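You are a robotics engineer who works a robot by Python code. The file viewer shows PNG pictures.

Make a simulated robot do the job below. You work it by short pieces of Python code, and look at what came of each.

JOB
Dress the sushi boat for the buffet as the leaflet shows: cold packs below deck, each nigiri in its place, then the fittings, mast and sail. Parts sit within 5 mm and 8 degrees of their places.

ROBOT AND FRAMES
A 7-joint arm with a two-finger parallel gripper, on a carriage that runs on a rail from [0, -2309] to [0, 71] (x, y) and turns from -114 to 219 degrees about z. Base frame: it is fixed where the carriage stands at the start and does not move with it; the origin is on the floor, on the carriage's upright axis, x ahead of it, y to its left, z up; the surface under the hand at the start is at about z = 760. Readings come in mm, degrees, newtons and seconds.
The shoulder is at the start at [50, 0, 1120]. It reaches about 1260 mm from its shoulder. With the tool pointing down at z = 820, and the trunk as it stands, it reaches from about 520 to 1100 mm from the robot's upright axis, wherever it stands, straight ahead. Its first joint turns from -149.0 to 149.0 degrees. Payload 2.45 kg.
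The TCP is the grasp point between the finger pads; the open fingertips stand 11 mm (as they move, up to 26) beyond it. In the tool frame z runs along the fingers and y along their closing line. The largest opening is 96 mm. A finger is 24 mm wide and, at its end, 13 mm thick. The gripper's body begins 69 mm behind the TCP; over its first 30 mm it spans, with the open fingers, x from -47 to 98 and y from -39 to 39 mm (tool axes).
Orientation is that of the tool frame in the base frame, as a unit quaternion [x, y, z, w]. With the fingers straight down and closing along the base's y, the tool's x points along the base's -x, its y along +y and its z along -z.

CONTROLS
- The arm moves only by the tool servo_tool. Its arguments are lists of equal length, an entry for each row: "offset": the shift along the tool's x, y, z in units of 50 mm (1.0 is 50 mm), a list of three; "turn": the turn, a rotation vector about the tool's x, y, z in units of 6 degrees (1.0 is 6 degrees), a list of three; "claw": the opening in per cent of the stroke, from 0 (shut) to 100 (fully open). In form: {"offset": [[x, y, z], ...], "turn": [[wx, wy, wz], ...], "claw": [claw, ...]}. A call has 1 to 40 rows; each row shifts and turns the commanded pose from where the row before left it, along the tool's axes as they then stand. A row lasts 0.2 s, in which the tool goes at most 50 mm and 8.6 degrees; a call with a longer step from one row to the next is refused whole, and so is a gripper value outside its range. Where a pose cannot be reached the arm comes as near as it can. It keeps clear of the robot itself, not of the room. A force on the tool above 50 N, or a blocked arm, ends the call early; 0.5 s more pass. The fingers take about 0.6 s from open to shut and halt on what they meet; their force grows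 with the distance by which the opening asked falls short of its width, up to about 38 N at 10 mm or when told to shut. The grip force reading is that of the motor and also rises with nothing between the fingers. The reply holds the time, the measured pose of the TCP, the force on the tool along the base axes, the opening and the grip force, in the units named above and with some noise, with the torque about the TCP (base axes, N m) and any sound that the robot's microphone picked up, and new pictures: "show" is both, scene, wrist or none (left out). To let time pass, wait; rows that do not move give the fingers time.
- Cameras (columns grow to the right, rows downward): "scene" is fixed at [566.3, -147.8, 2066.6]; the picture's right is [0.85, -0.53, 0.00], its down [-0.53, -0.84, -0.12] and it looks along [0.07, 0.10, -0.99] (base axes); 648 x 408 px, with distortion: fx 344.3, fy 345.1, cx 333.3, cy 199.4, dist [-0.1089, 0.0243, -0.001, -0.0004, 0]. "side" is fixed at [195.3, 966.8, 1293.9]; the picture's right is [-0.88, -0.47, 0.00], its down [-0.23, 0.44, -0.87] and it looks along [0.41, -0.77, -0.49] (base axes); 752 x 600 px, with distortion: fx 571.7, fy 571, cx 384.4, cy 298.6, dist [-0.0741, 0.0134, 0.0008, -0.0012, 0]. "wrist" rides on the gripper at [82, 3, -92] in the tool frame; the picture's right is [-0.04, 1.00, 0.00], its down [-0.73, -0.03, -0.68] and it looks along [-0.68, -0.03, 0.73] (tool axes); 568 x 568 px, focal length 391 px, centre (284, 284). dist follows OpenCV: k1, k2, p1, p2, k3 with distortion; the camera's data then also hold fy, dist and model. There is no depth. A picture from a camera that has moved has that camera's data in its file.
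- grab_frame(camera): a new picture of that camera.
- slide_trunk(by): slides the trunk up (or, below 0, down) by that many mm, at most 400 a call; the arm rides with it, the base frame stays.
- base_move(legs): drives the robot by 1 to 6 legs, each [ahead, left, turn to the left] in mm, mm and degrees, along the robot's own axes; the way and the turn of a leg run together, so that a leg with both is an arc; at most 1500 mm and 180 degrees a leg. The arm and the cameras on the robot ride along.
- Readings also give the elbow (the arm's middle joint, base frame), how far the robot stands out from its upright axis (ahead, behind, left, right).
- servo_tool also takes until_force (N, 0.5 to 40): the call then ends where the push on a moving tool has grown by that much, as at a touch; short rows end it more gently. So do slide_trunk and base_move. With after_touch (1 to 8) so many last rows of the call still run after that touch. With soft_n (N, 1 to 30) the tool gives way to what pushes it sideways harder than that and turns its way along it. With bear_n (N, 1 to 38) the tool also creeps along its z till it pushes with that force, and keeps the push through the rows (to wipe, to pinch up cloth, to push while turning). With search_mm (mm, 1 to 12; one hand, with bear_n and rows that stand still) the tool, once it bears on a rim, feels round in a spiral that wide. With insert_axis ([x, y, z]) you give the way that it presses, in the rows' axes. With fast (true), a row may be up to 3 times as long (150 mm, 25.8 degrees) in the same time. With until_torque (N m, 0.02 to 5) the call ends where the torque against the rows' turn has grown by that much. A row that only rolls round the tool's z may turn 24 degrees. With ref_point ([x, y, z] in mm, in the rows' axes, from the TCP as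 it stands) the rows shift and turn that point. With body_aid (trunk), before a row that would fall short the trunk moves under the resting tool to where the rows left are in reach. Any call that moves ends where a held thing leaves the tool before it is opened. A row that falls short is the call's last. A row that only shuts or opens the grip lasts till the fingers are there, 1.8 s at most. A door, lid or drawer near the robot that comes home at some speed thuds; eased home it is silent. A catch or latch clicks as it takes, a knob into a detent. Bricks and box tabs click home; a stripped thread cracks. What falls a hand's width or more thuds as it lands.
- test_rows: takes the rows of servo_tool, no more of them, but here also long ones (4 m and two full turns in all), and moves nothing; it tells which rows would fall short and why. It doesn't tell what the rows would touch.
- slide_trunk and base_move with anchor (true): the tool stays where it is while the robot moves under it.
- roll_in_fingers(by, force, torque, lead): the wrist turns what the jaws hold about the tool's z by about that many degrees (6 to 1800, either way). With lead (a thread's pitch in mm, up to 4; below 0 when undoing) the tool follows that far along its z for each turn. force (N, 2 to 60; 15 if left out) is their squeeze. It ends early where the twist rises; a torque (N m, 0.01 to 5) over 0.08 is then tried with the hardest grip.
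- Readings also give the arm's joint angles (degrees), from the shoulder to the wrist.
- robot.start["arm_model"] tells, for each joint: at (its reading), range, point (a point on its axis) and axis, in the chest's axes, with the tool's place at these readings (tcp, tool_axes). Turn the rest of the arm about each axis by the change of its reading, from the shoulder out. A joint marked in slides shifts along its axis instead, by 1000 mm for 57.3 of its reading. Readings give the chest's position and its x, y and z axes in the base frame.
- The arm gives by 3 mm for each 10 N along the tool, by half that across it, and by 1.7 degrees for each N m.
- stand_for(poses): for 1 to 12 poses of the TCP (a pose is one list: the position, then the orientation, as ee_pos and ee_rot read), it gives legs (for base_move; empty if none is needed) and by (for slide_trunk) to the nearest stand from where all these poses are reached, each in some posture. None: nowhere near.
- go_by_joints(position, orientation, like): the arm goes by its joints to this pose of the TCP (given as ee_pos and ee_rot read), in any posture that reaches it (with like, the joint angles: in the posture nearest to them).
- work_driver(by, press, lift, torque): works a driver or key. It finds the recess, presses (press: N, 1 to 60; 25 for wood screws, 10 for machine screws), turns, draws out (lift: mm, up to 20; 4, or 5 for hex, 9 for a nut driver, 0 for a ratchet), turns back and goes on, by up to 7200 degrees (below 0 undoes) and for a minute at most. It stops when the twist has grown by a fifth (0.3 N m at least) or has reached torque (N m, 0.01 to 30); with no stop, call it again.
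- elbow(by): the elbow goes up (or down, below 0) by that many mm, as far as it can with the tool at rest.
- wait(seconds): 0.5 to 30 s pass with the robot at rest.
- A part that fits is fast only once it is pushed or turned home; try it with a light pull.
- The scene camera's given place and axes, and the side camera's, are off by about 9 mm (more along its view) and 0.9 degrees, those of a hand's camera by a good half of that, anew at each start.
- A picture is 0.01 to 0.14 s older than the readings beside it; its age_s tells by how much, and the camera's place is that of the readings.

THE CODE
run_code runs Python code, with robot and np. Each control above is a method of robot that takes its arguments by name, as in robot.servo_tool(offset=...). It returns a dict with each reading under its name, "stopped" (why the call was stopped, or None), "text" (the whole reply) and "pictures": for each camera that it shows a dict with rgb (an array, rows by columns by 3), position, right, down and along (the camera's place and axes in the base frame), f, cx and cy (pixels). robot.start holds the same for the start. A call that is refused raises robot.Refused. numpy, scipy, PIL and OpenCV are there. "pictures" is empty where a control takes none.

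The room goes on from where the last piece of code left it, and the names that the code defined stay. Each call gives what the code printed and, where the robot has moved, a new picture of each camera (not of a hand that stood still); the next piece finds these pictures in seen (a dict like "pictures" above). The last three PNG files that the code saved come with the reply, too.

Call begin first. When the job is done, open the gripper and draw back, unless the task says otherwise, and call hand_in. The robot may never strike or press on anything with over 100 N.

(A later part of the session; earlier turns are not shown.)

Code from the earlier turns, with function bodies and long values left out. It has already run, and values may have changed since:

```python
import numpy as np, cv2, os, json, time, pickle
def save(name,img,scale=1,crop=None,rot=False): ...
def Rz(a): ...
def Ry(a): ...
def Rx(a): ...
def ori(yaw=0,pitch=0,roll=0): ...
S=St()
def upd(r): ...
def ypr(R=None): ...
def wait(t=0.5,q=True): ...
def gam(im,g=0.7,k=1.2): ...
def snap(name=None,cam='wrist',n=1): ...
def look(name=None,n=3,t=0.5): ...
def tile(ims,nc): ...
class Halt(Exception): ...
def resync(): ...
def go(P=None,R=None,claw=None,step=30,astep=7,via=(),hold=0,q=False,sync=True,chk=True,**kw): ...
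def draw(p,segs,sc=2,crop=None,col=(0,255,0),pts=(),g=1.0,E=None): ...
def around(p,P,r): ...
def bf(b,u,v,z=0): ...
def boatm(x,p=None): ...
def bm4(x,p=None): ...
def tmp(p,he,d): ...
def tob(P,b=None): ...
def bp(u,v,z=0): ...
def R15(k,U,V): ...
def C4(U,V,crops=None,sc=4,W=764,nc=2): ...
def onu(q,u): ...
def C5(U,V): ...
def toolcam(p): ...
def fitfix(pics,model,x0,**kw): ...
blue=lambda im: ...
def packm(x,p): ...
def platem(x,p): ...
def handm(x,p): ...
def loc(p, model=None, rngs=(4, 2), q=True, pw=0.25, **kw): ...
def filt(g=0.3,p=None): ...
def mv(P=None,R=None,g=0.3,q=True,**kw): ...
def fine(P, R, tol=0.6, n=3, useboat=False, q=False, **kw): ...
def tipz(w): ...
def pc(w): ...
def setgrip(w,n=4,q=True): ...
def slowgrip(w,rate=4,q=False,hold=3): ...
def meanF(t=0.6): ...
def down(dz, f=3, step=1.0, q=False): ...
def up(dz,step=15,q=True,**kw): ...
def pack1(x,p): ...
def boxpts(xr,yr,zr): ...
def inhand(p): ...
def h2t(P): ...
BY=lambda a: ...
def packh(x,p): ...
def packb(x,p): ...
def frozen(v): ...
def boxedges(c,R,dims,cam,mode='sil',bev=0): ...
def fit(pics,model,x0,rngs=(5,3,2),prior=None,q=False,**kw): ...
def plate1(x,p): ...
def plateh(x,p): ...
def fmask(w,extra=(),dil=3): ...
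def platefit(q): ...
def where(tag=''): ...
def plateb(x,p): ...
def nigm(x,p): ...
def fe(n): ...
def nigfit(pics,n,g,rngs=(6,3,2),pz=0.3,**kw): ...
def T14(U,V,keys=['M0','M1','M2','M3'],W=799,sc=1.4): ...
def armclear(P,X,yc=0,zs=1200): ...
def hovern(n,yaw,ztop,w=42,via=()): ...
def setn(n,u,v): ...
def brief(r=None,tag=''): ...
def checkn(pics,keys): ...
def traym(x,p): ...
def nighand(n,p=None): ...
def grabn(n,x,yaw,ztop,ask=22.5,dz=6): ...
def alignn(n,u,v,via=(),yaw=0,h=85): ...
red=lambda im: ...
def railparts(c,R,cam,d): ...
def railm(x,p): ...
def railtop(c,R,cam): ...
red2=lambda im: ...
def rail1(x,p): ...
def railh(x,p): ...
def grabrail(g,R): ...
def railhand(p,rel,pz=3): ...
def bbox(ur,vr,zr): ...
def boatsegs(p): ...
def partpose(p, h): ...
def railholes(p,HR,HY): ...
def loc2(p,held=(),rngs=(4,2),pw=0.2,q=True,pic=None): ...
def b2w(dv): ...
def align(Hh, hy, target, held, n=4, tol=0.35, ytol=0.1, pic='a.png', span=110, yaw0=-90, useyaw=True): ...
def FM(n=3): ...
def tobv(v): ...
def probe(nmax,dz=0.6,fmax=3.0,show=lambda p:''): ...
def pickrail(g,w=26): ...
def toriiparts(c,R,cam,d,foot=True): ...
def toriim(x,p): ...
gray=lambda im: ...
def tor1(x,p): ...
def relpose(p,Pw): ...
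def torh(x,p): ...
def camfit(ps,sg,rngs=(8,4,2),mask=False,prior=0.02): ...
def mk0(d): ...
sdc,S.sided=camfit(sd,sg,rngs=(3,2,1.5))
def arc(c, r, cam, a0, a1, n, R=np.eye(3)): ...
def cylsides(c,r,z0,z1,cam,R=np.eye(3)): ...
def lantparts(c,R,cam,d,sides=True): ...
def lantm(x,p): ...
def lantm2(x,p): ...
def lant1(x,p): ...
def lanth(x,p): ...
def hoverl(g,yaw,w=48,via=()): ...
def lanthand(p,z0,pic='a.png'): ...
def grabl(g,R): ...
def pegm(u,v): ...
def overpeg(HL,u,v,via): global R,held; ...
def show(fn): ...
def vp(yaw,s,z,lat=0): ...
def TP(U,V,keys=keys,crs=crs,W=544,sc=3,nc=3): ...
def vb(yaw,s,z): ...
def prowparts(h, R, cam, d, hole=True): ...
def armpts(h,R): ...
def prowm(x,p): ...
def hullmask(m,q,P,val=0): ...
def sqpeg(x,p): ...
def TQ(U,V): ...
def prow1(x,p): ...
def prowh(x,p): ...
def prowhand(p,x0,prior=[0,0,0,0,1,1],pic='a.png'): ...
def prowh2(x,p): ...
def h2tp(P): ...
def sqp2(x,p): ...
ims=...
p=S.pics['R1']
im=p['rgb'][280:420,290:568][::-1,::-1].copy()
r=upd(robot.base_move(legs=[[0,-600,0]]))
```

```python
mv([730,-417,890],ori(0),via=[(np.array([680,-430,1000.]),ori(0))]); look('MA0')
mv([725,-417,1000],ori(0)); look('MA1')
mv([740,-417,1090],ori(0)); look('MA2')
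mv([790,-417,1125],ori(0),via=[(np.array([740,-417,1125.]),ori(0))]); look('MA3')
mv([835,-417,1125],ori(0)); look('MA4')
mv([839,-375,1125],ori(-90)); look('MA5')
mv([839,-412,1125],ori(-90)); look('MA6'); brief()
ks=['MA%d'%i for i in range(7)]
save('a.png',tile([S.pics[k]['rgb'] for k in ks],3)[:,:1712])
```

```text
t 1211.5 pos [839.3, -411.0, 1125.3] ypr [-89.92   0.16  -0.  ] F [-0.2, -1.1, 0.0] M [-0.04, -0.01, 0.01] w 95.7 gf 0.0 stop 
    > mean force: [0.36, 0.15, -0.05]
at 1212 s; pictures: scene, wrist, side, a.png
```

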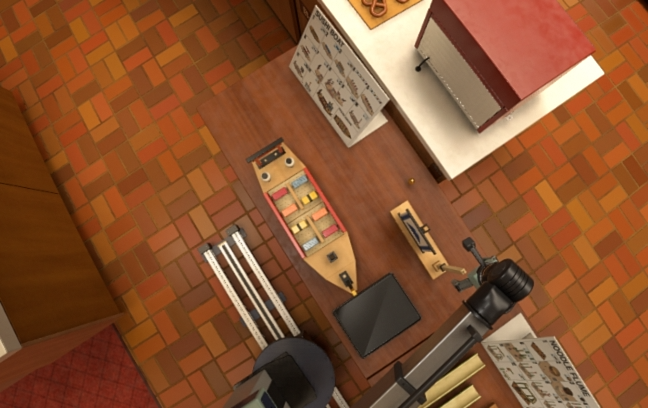

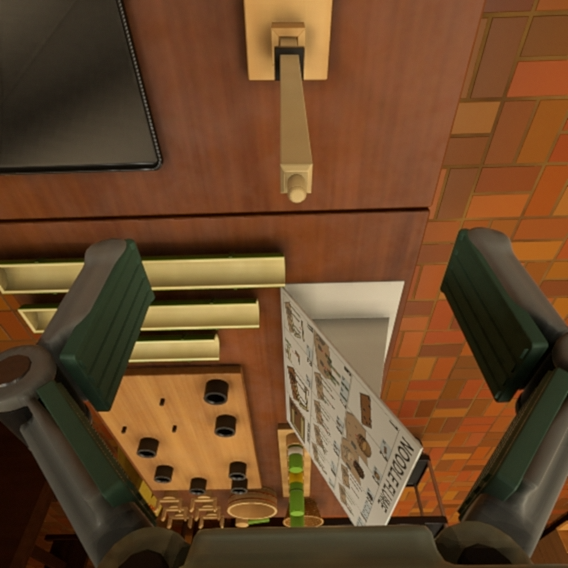

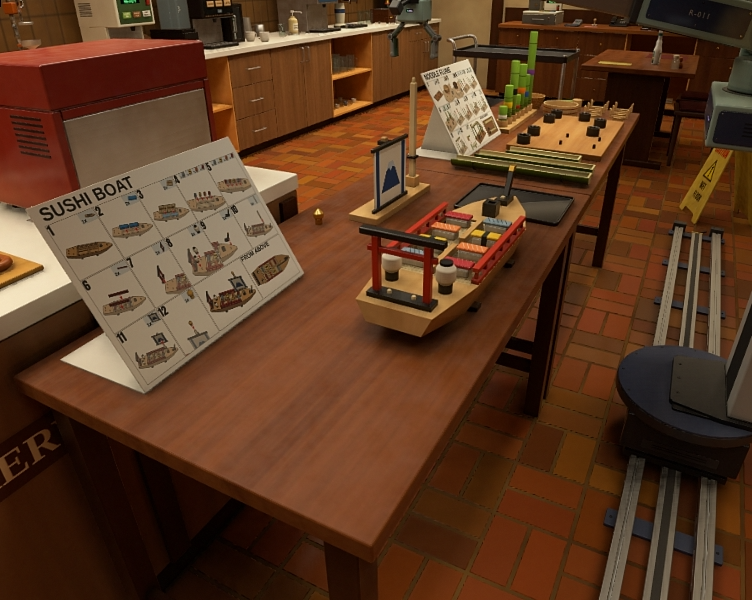

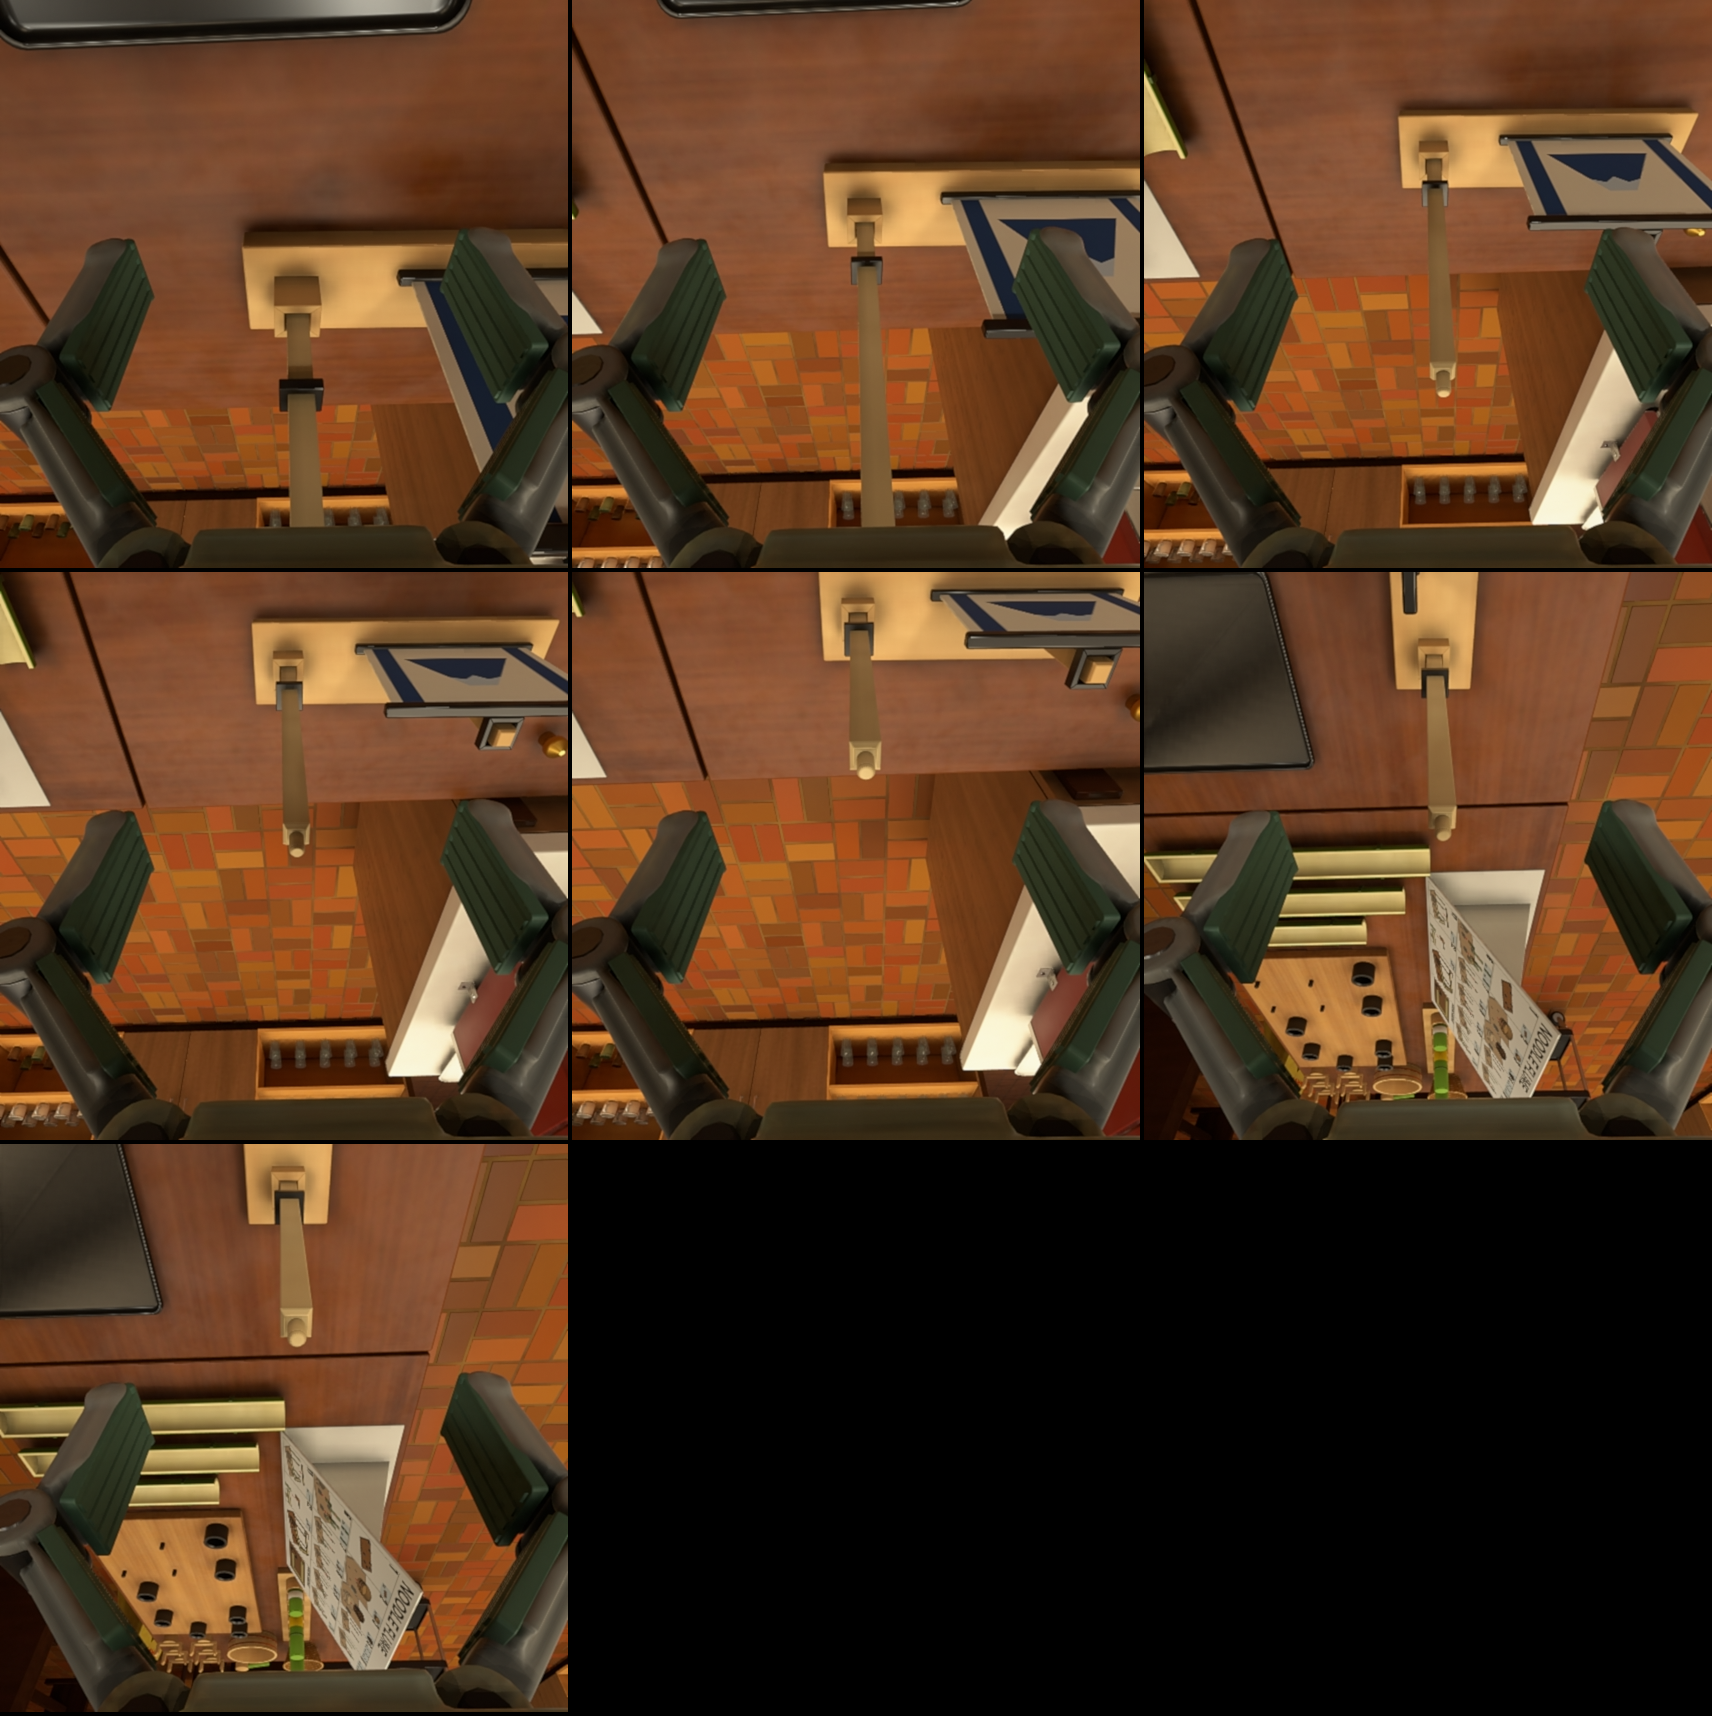

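```python
class Tl:
    def __init__(s,items,sc,r,nc,name,g=0.9):
        s.ps=[a for a,b in items]; s.cr=[around(a,b,r) for a,b in items]; s.sc=sc; s.nc=nc; s.W=2*r*sc+4
        ims=[]
        for p,c in zip(s.ps,s.cr):
            im=draw(p,[],sc,c,g=g); ims.append(im)
        s.ims=ims; save(name,tile(ims,nc))
    def __call__(s,U,V):
        i=int(V//s.W)*s.nc+int(U//s.W); c=s.cr[i]
        return s.ps[i],np.array([c[0]+((U%s.W)+.5)/s.sc-.5,c[1]+((V%s.W)+.5)/s.sc-.5])
    def tri(s,d,f=lambda P:P):
        o={}
        for k,v in d.items():
            P,e=tri([s(*a) for a in v]); print(k,f(P),np.abs(e).max().round(2)); o[k]=P
        return o
PP=S.pics
t1=Tl([(PP[k],[839,-417,1062]) for k in ['MA2','MA3','MA4','MA5','MA6']],9,30,3,'a.png')
t2=Tl([(PP['MA0'],[839,-417,795]),(PP['MA0'],[839,-417,857]),(PP['MA1'],[839,-417,830]),(PP['MA5'],[839,-417,830]),(PP['N2'],[839,-417,800]),(PP['N4'],[839,-417,830])],6,45,3,'b.png')
print(t1.cr,t2.cr)
```

```text
[(269, 356, 329, 416), (266, 240, 326, 300), (263, 164, 323, 224), (264, 231, 324, 291), (260, 163, 320, 223)] [(250, 262, 340, 352), (254, 344, 344, 434), (246, 200, 336, 290), (242, 55, 332, 145), (374, 340, 464, 430), (133, 415, 223, 505)]
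at 1212 s; pictures: a.png, b.png
```

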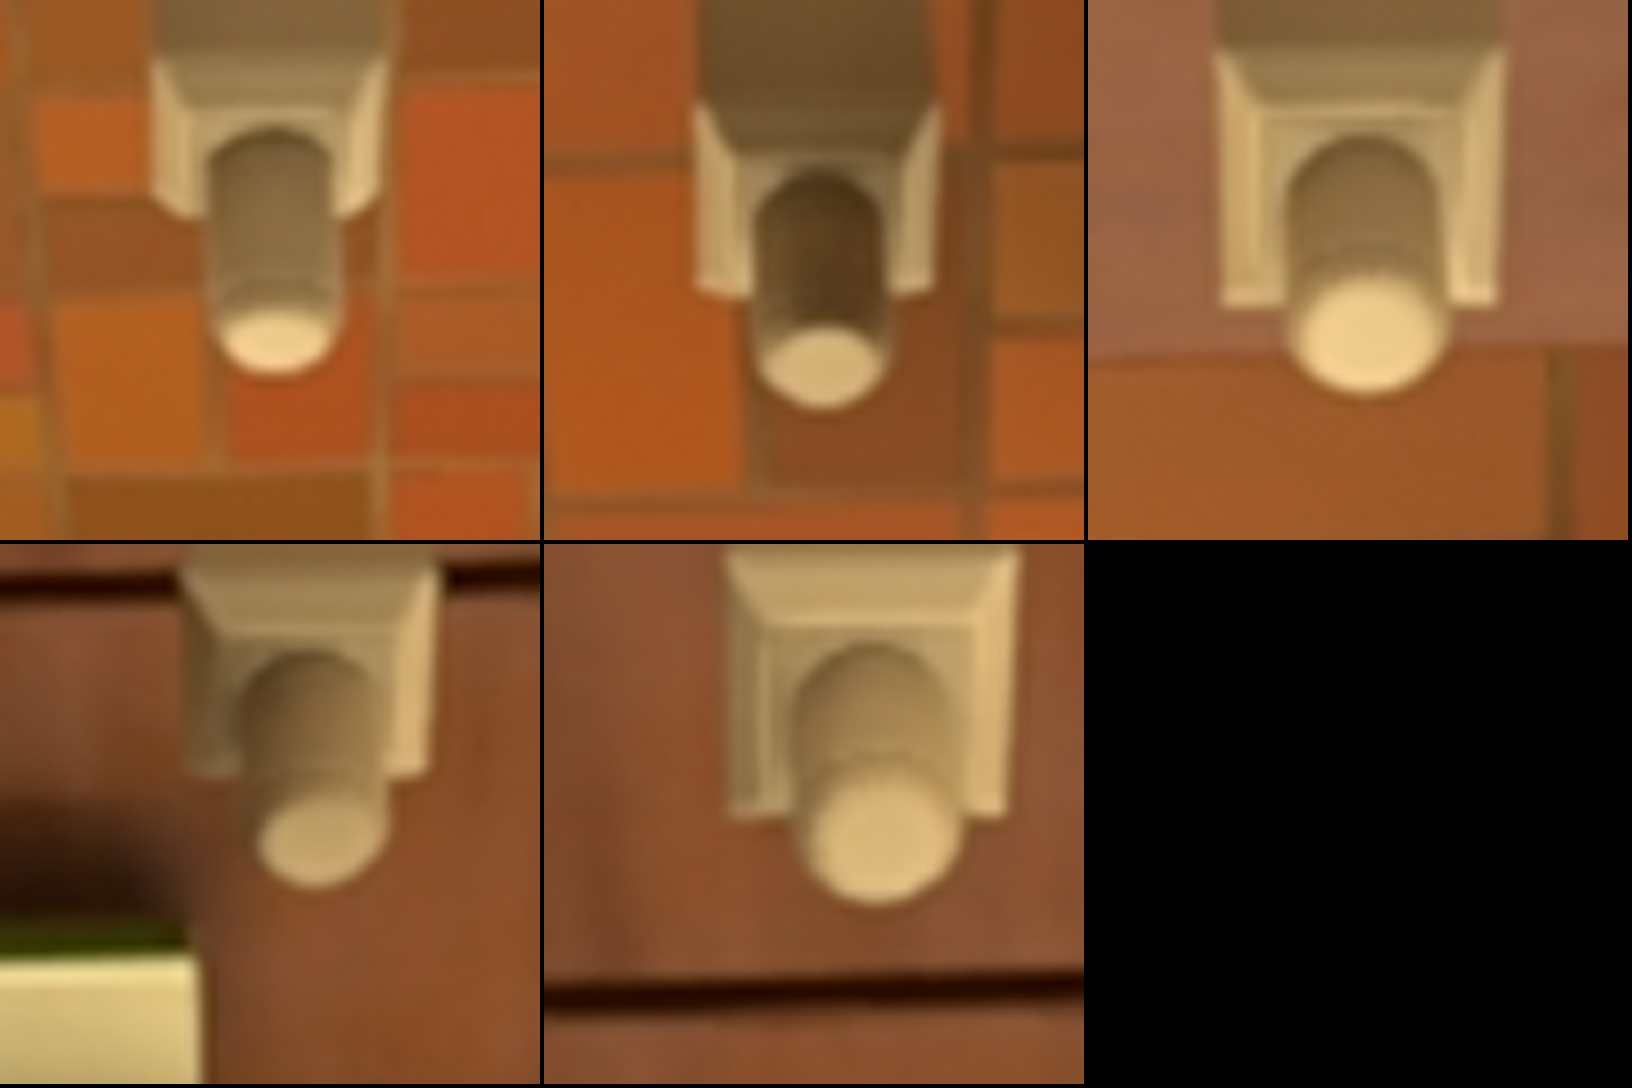

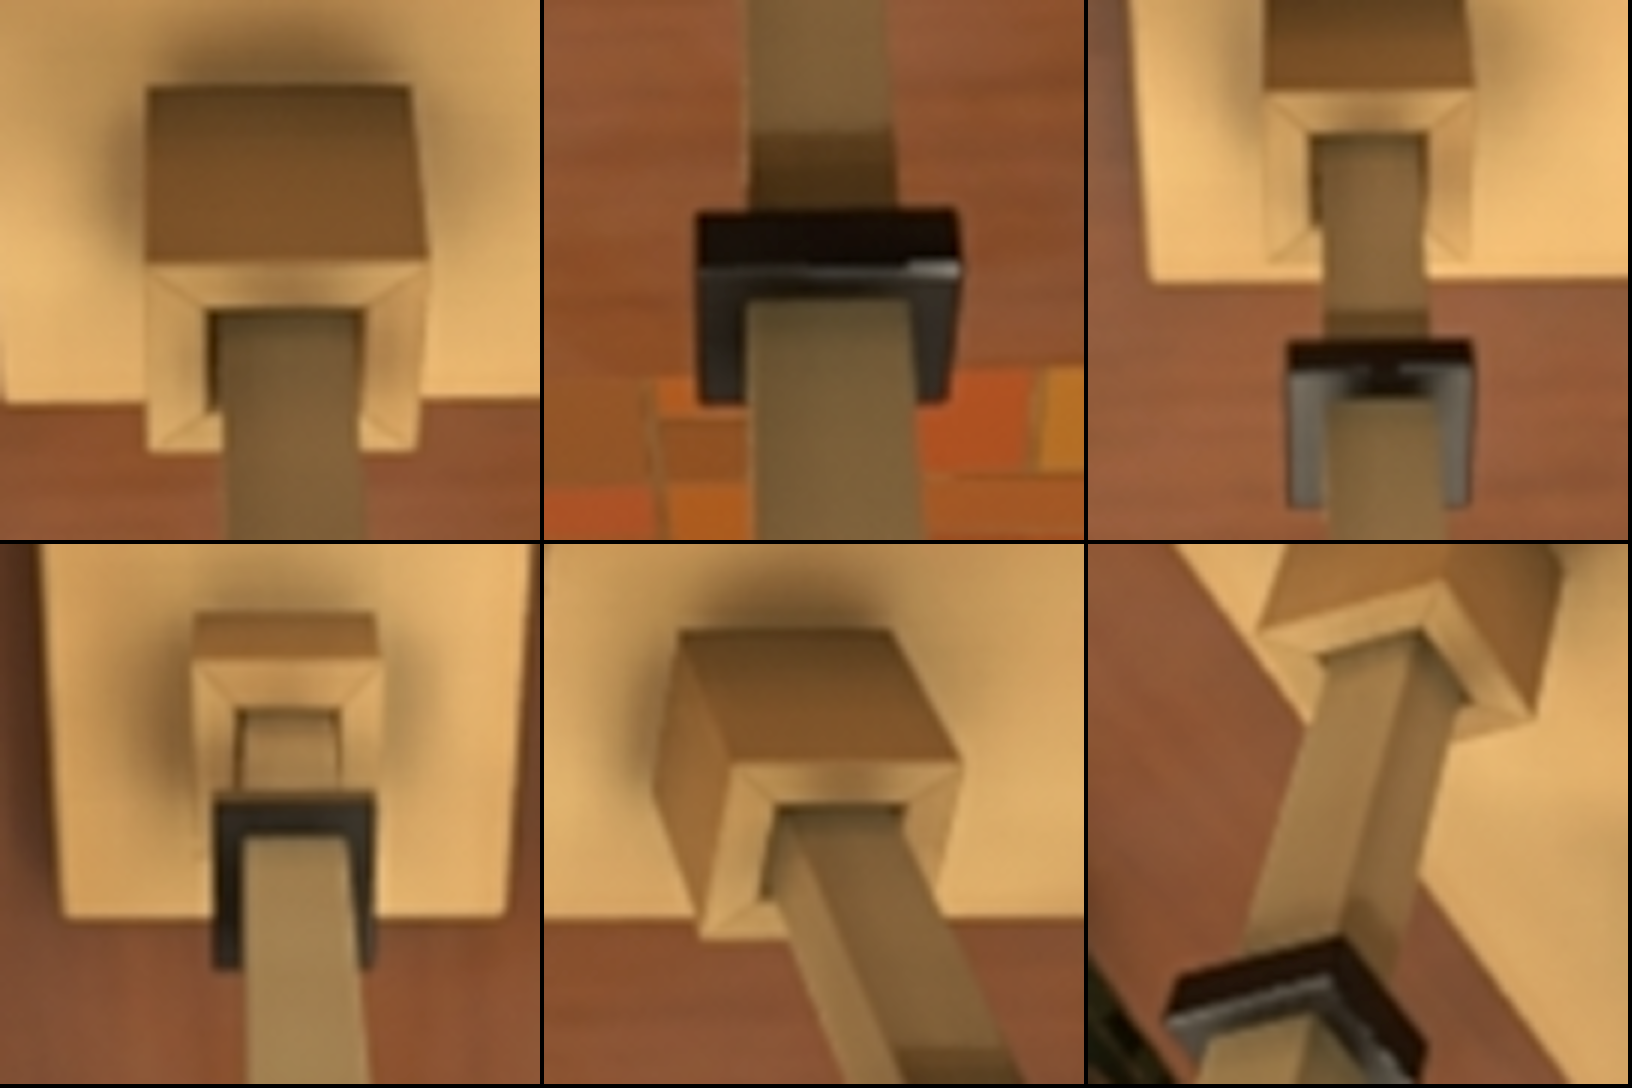

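```python
o=t1.tri({'pintop':[(275,340),(823,365),(1368,335),(320,838),(880,840)],
 'sh-+':[(388,52),(938,103),(1505,47),(182,566),(724,548)],
 'sh--':[(153,58),(696,108),(1218,52)],
 'top-+':[(342,105),(900,150),(1463,108),(220,632),(762,625)],
 'top--':[(190,110),(735,155),(1258,112)]})
o=t2.tri({'blk-+top':[(428,260),(1475,90),(192,660),(963,763),(1535,715)],
 'blk--top':[(147,262),(1266,92),(733,765),(1443,582)],
 'blk-+bot':[(410,85),(195,613),(890,630)],
 'col-+top':[(962,268),(1476,362),(213,800)],
 'col--top':[(697,272),(1288,367),(1335,977)],
 'col--bot':[(698,212),(1290,342),(1342,937)],
 'hole-+':[(362,308),(1427,132),(237,710),(905,803),(1470,703)],
 'hole--':[(208,310),(1312,133),(777,805),(1420,630)]})
def mastparts(c,R,cam,d,z0,z1,collar=None):
    # c: point on the axis at the shoulder, z0..z1 below it; d: shaft width
    sg=[s for s in boxedges(c+R@[0,0,(z0+z1)/2],R,[d,d,z1-z0],cam,mode='sil') if abs((s[1]-s[0])@R[:,2])>1]
    return sg
def mastm(x,p):
    R=Ry(x[3])@Rx(x[4])@Rz(x[2]); c=np.array([x[0],x[1],1055.])
    return mastparts(c,R,p['position'],x[5],-185,-5)+mastparts(c,R,p['position'],x[5],-245,-230)*0
ps=[PP['MA%d'%i] for i in range(7)]
for p in ps: p['mask']=fmask(96)
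x=fit(ps,mastm,[839,-417,0,0,0,14],rngs=(5,3,2),minG=3,ds=4,trim=0.02,prior=[0,0,0.3,0,0,0])
save('a.png',tile([draw(p,mastm(x,p),1.5,(184,0,384,568),E=E) for p,E in zip(ps[:5]+ps[6:],S.Es[:5]+S.Es[6:])],6)[:,:1712])
```

```text
pintop [ 841.56 -416.9  1064.35] 2.2
sh-+ [ 834.67 -409.6  1049.49] 2.8
sh-- [ 834.3  -423.79 1050.18] 2.25
top-+ [ 836.43 -412.14 1052.  ] 2.14
top-- [ 836.14 -421.75 1052.57] 1.87
blk-+top [ 826.7  -401.11  804.36] 0.7
blk--top [ 825.98 -430.52  804.52] 0.59
blk-+bot [ 826.82 -401.17  776.82] 0.73
col-+top [ 829.9  -404.21  861.26] 1.31
col--top [ 828.6  -427.5   862.13] 0.74
col--bot [ 829.31 -427.28  856.17] 0.67
hole-+ [ 833.23 -407.95  805.01] 0.96
hole-- [ 832.47 -424.33  805.44] 0.8
fit [ 842.12 -416.4     4.4     0.04    0.1    14.05] n [23, 67, 80, 75, 76, 88, 85] med 0.34 rms 0.57
at 1212 s; pictures: a.png
```

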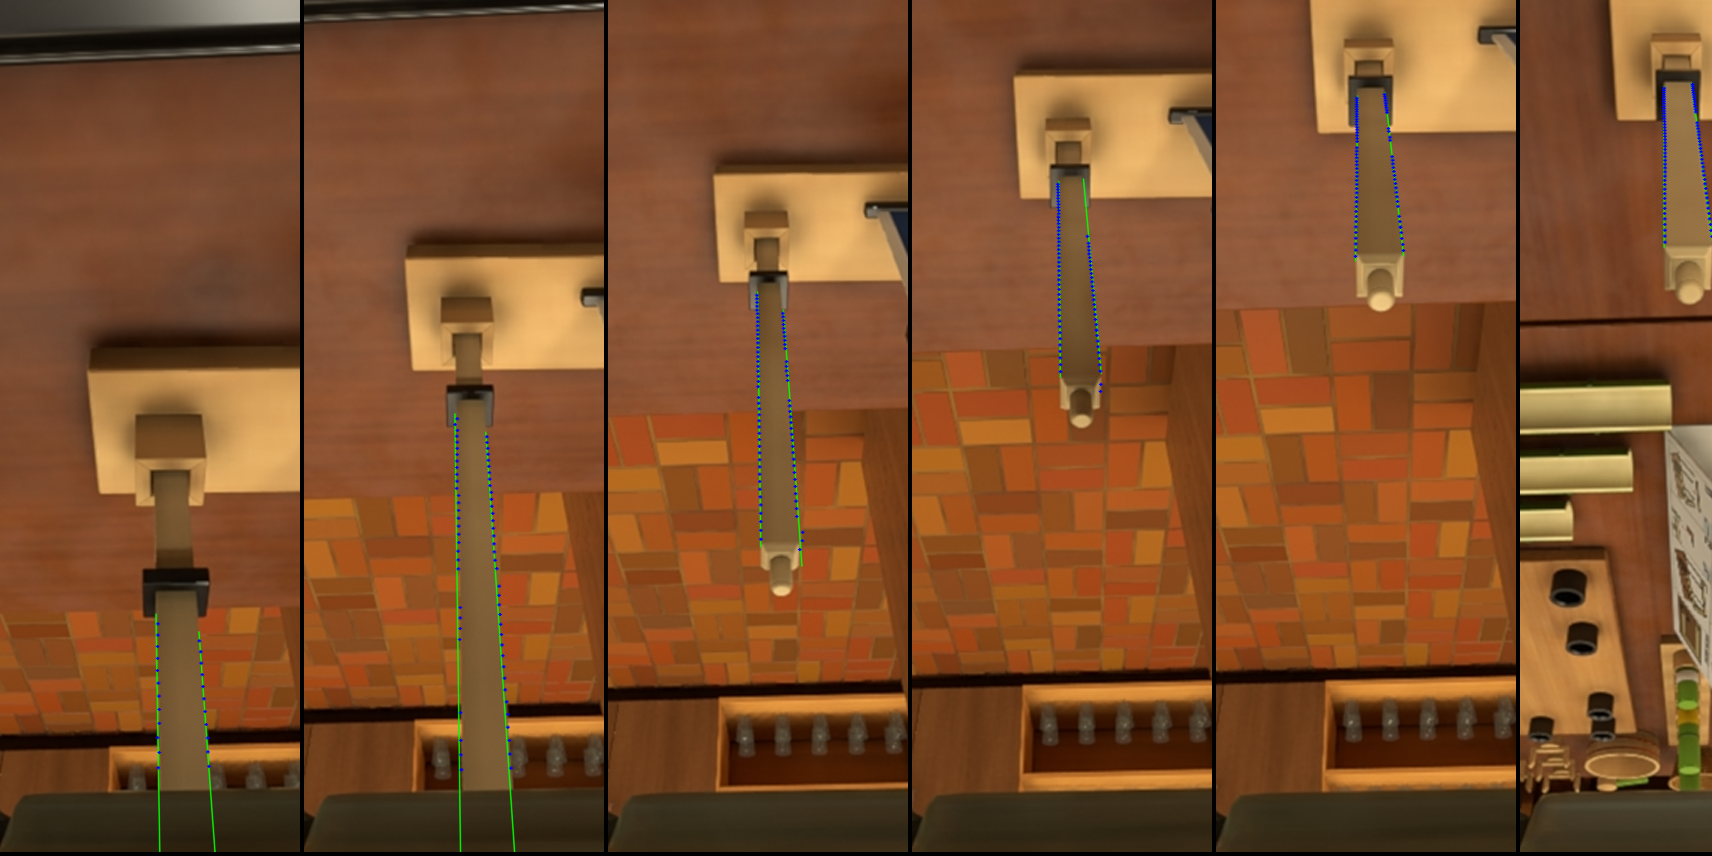

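```python
MC=np.array([841.8,-416.6]); R=ori(-1.0)
mv(np.r_[MC,1125],R,claw=pc(42))
p=fine(np.r_[MC,1075],R,n=2,step=10,tol=0.8)
def masth(x,p):
    # x: shoulder point in hand (3), pitch, roll
    R_=Ry(x[3])@Rx(x[4]); c=np.array(x[:3]); cam=p['position']
    sg=mastparts(c,R_,cam,14.0,-185,-1)+mastparts(c,R_,cam,14.0,-243,-205)
    sg+=[s for s in boxedges(c+R_@[0,0,-191],R_,[23.5,23.5,6],cam,mode='sil') if (s[0]+s[1])[0]/2-(c+R_@[0,0,-191])[0]<5]
    sg+=[s[:2] for s in arc(c+R_@[0,0,14.4],3.4,cam,110,250,5,R_)] if S.usepin else []
    return sg
S.usepin=False
q=inhand(p); r0=relpose(p,np.r_[MC,1049.8]); print(r0)
x=fit([q],masth,np.r_[r0,0,0],rngs=(5,3,2),minG=3,ds=3,trim=0.03,prior=[0.3,0,1,1,0])
save('a.png',draw(q,masth(x,q),3,(184,0,384,400),E=S.Es[0])); brief()
```

```text
fine err [0.02 0.07 1.13] [0.02 0.05 0.24] tries 2
[  0.    -0.08 -26.33]
fit [ -0.08   0.55 -26.06   0.04  -0.02] n [146] med 0.11 rms 0.62
 t 1219.5 pos [841.5, -416.5, 1076.1] ypr [-0.69 -0.    0.  ] F [-0.1, 0.7, 0.4] M [0.02, -0.02, 0.03] w 41.7 gf 0.1 stop 
    > mean force: [-0.3, -0.09, 0.19]
at 1220 s; pictures: scene, wrist, side, a.png
```

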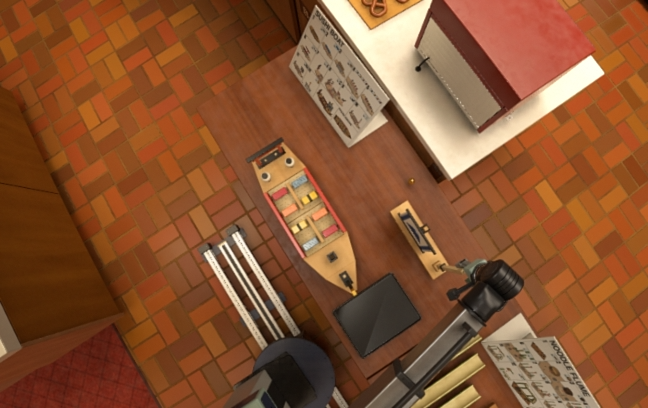

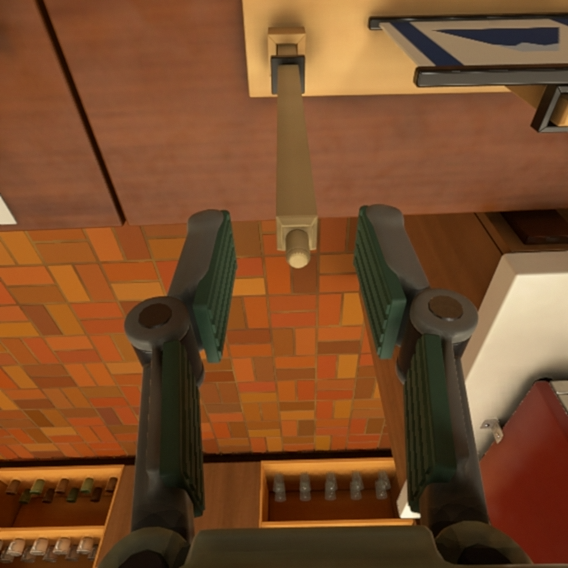

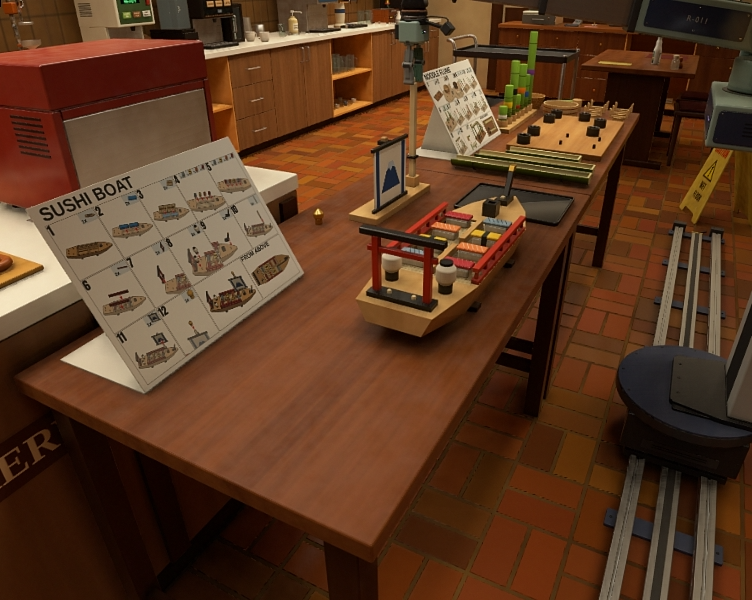

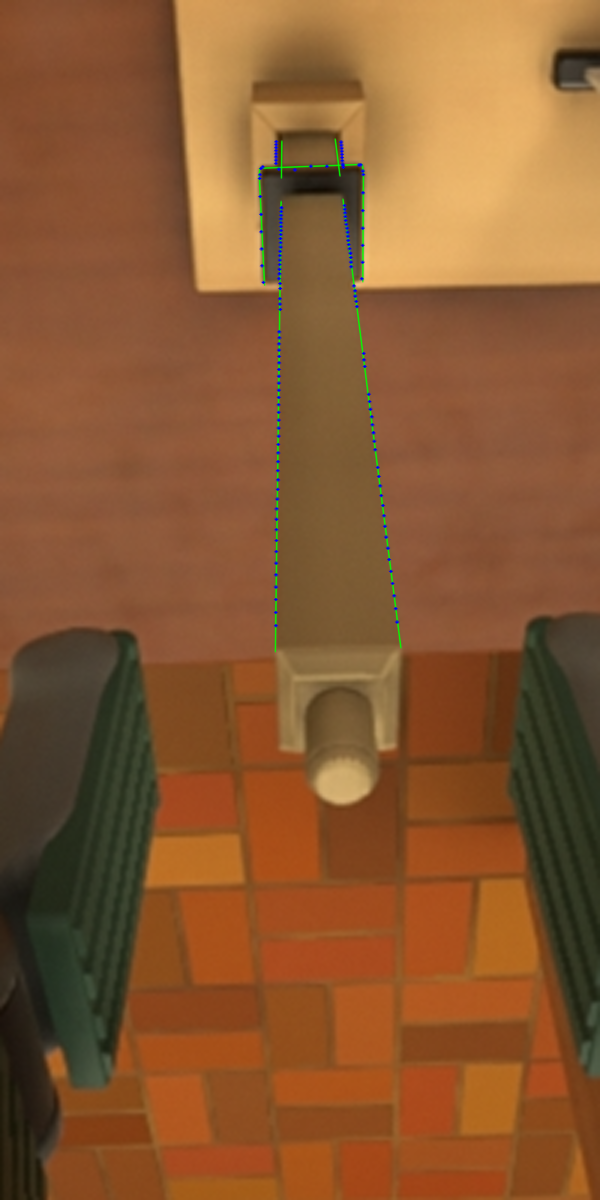

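```python
def masthand(p,x0,pic='a.png',prior=[0.3,0,1,0.3,0]):
    q=inhand(p); q['mask']=fmask(p['w'],dil=1); x=fit([q],masth,x0,rngs=(5,3,2),minG=3,ds=3,trim=0.03,prior=prior)
    save(pic,draw(q,masth(x,q),3,(184,0,384,450),E=S.Es[0])); return x
mv(S.cp+[0,0.7,-45],S.cR,step=8,g=0)
pa=look('MG0'); r0=relpose(pa,np.r_[MC,1049.8]); print(r0); x=masthand(pa,np.r_[r0,0,0])
if abs(x[1]+0.25)>0.7: mv(S.cp+[0,x[1]+0.25,0],S.cR,g=0,chk=False); pa=look('MG0'); x=masthand(pa,np.r_[r0,0,0])
F0,M0=FM()
slowgrip(21,rate=5,hold=1,q=True); r=slowgrip(3,rate=2); pb=look('MG1'); x=masthand(pb,x); F,M=FM(); print(F-F0,M-M0)
if not 10<r['grip_width']<16: raise Halt('grip?')
r=go(S.cp+[0,0,12],S.cR,sync=False,step=2,until_force=4,chk=False); F,M=FM(); print(F-F0,M-M0)
pb=look('MG2'); x=masthand(pb,x,'b.png')
```

```text
[-0.85  1.06 18.2 ]
fit [-0.57  0.93 18.25  0.03 -0.01] n [134] med 0.11 rms 0.37
fit [-0.42 -0.26 18.2   0.07 -0.02] n [134] med 0.12 rms 0.41
 t 1228.8 pos [842.7, -415.1, 1031.2] ypr [-0.69 -0.    0.  ] F [-0.5, 0.5, -0.6] M [0.0, -0.01, 0.03] w 14.1 gf 38.1 stop 
    > mean force: [0.08, -0.05, 0.02]
fit [-0.68 -0.4  18.4  -0.    0.17] n [108] med 0.14 rms 0.41
[ 0.04 -0.02 -0.  ] [-0.01 -0.02 -0.01]
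 t 1232.5 pos [842.1, -414.7, 1043.6] ypr [-0.69 -0.    0.  ] F [0.5, -0.2, -0.7] M [-0.02, 0.0, -0.01] w 14.1 gf 37.7 stop 
[-0.16  0.   -0.22] [-0.04  0.01  0.  ]
fit [-0.21 -0.28 18.4   0.16  0.  ] n [113] med 0.1 rms 0.22
at 1235 s; pictures: scene, wrist, side, a.png, b.png
```

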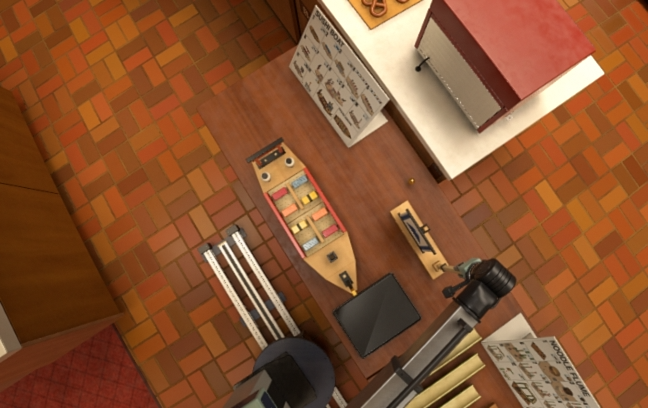

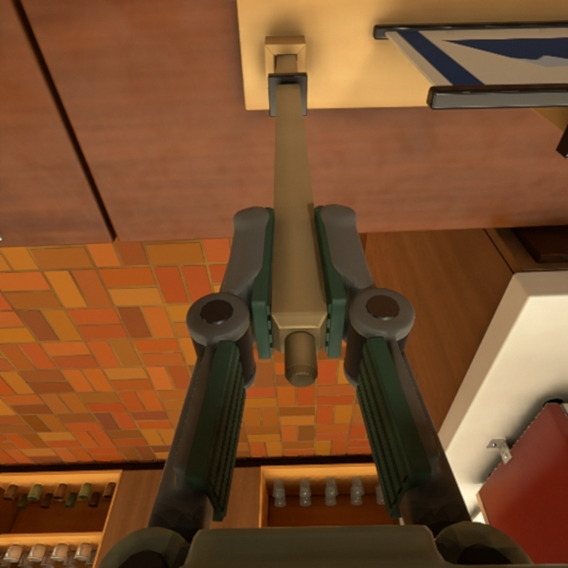

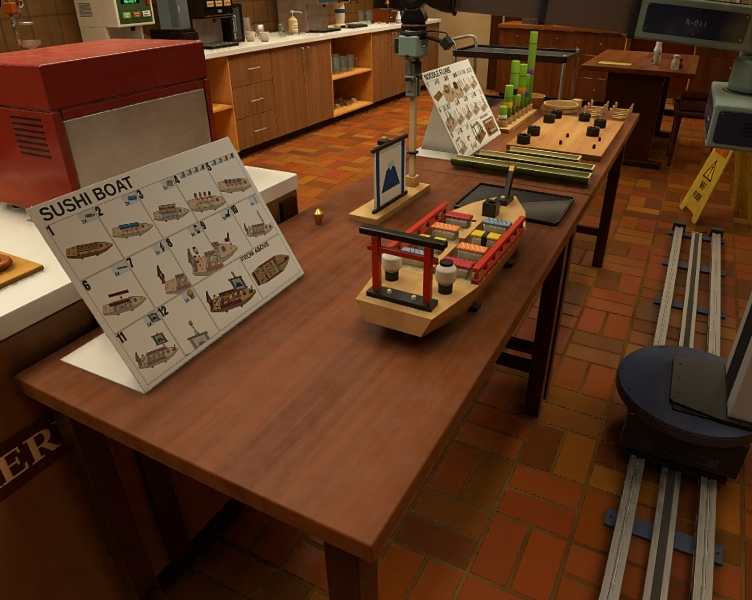

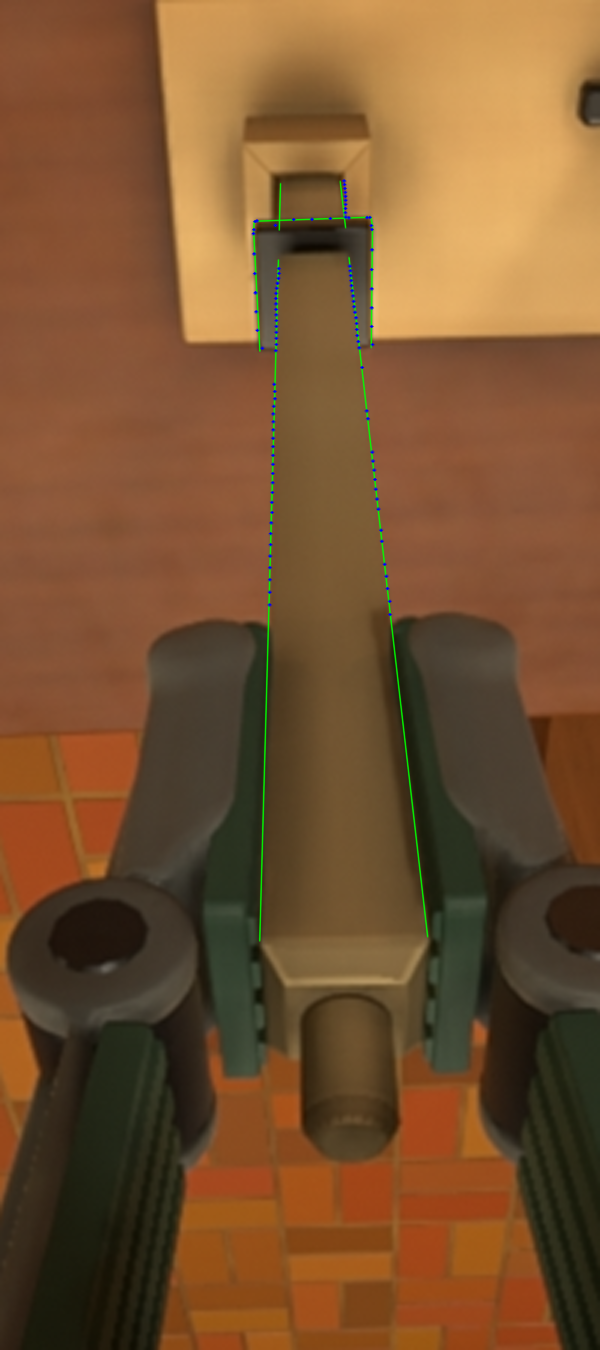

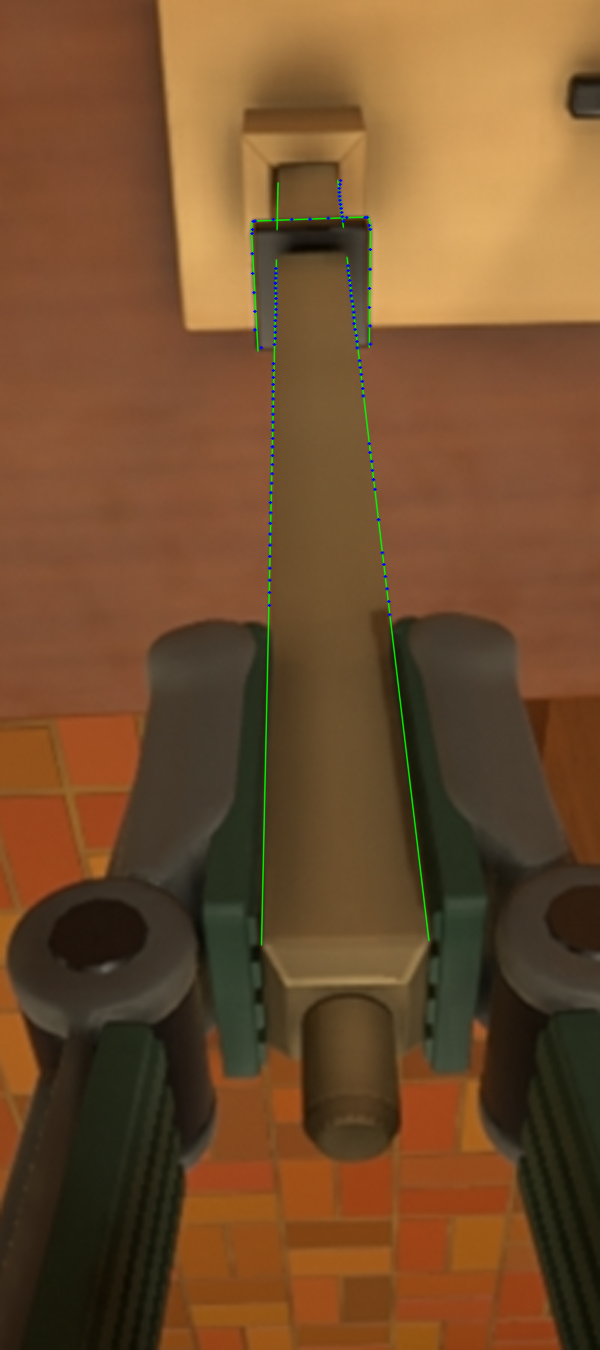

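```python
r=go(S.cp+[0,0,38],S.cR,sync=False,step=3,until_force=4,chk=False)
if r['stopped']: raise Halt('stuck')
p1=look('MG3'); s1=snap('MS1',cam='side',n=4)
up(85,step=12); mv([720,-417,S.cp[2]],S.cR,step=15); p2=look('MG4',n=5); s2=snap('MS2',cam='side',n=6); brief()
x=masthand(p2,x,'b.png')
q=inhand(p2); save('a.png',tile([draw(inhand(pp),[],10,around(q,[0,0,-230],40),g=0.9) for pp in (p1,p2)],2))
print(type(sdc), S.sided)
```

```text
t 1237.6 pos [842.6, -414.6, 1080.5] ypr [-0.69 -0.    0.  ] F [-0.1, -0.7, -0.8] M [-0.01, 0.03, -0.02] w 14.1 gf 37.5 stop 
 t 1243.4 pos [720.6, -418.2, 1166.5] ypr [-0.69 -0.    0.  ] F [-0.9, -0.6, 0.1] M [-0.05, 0.0, 0.01] w 14.1 gf 38.1 stop 
    > mean force: [-0.06, -0.4, -0.72]
fit [ 0.85 -0.21 18.57  0.49 -0.04] n [126] med 0.12 rms 0.23
<class 'dict'> [-3.06  1.87 -6.79 -0.34  0.19  0.12]
at 1243 s; pictures: scene, wrist, side, b.png, a.png
```

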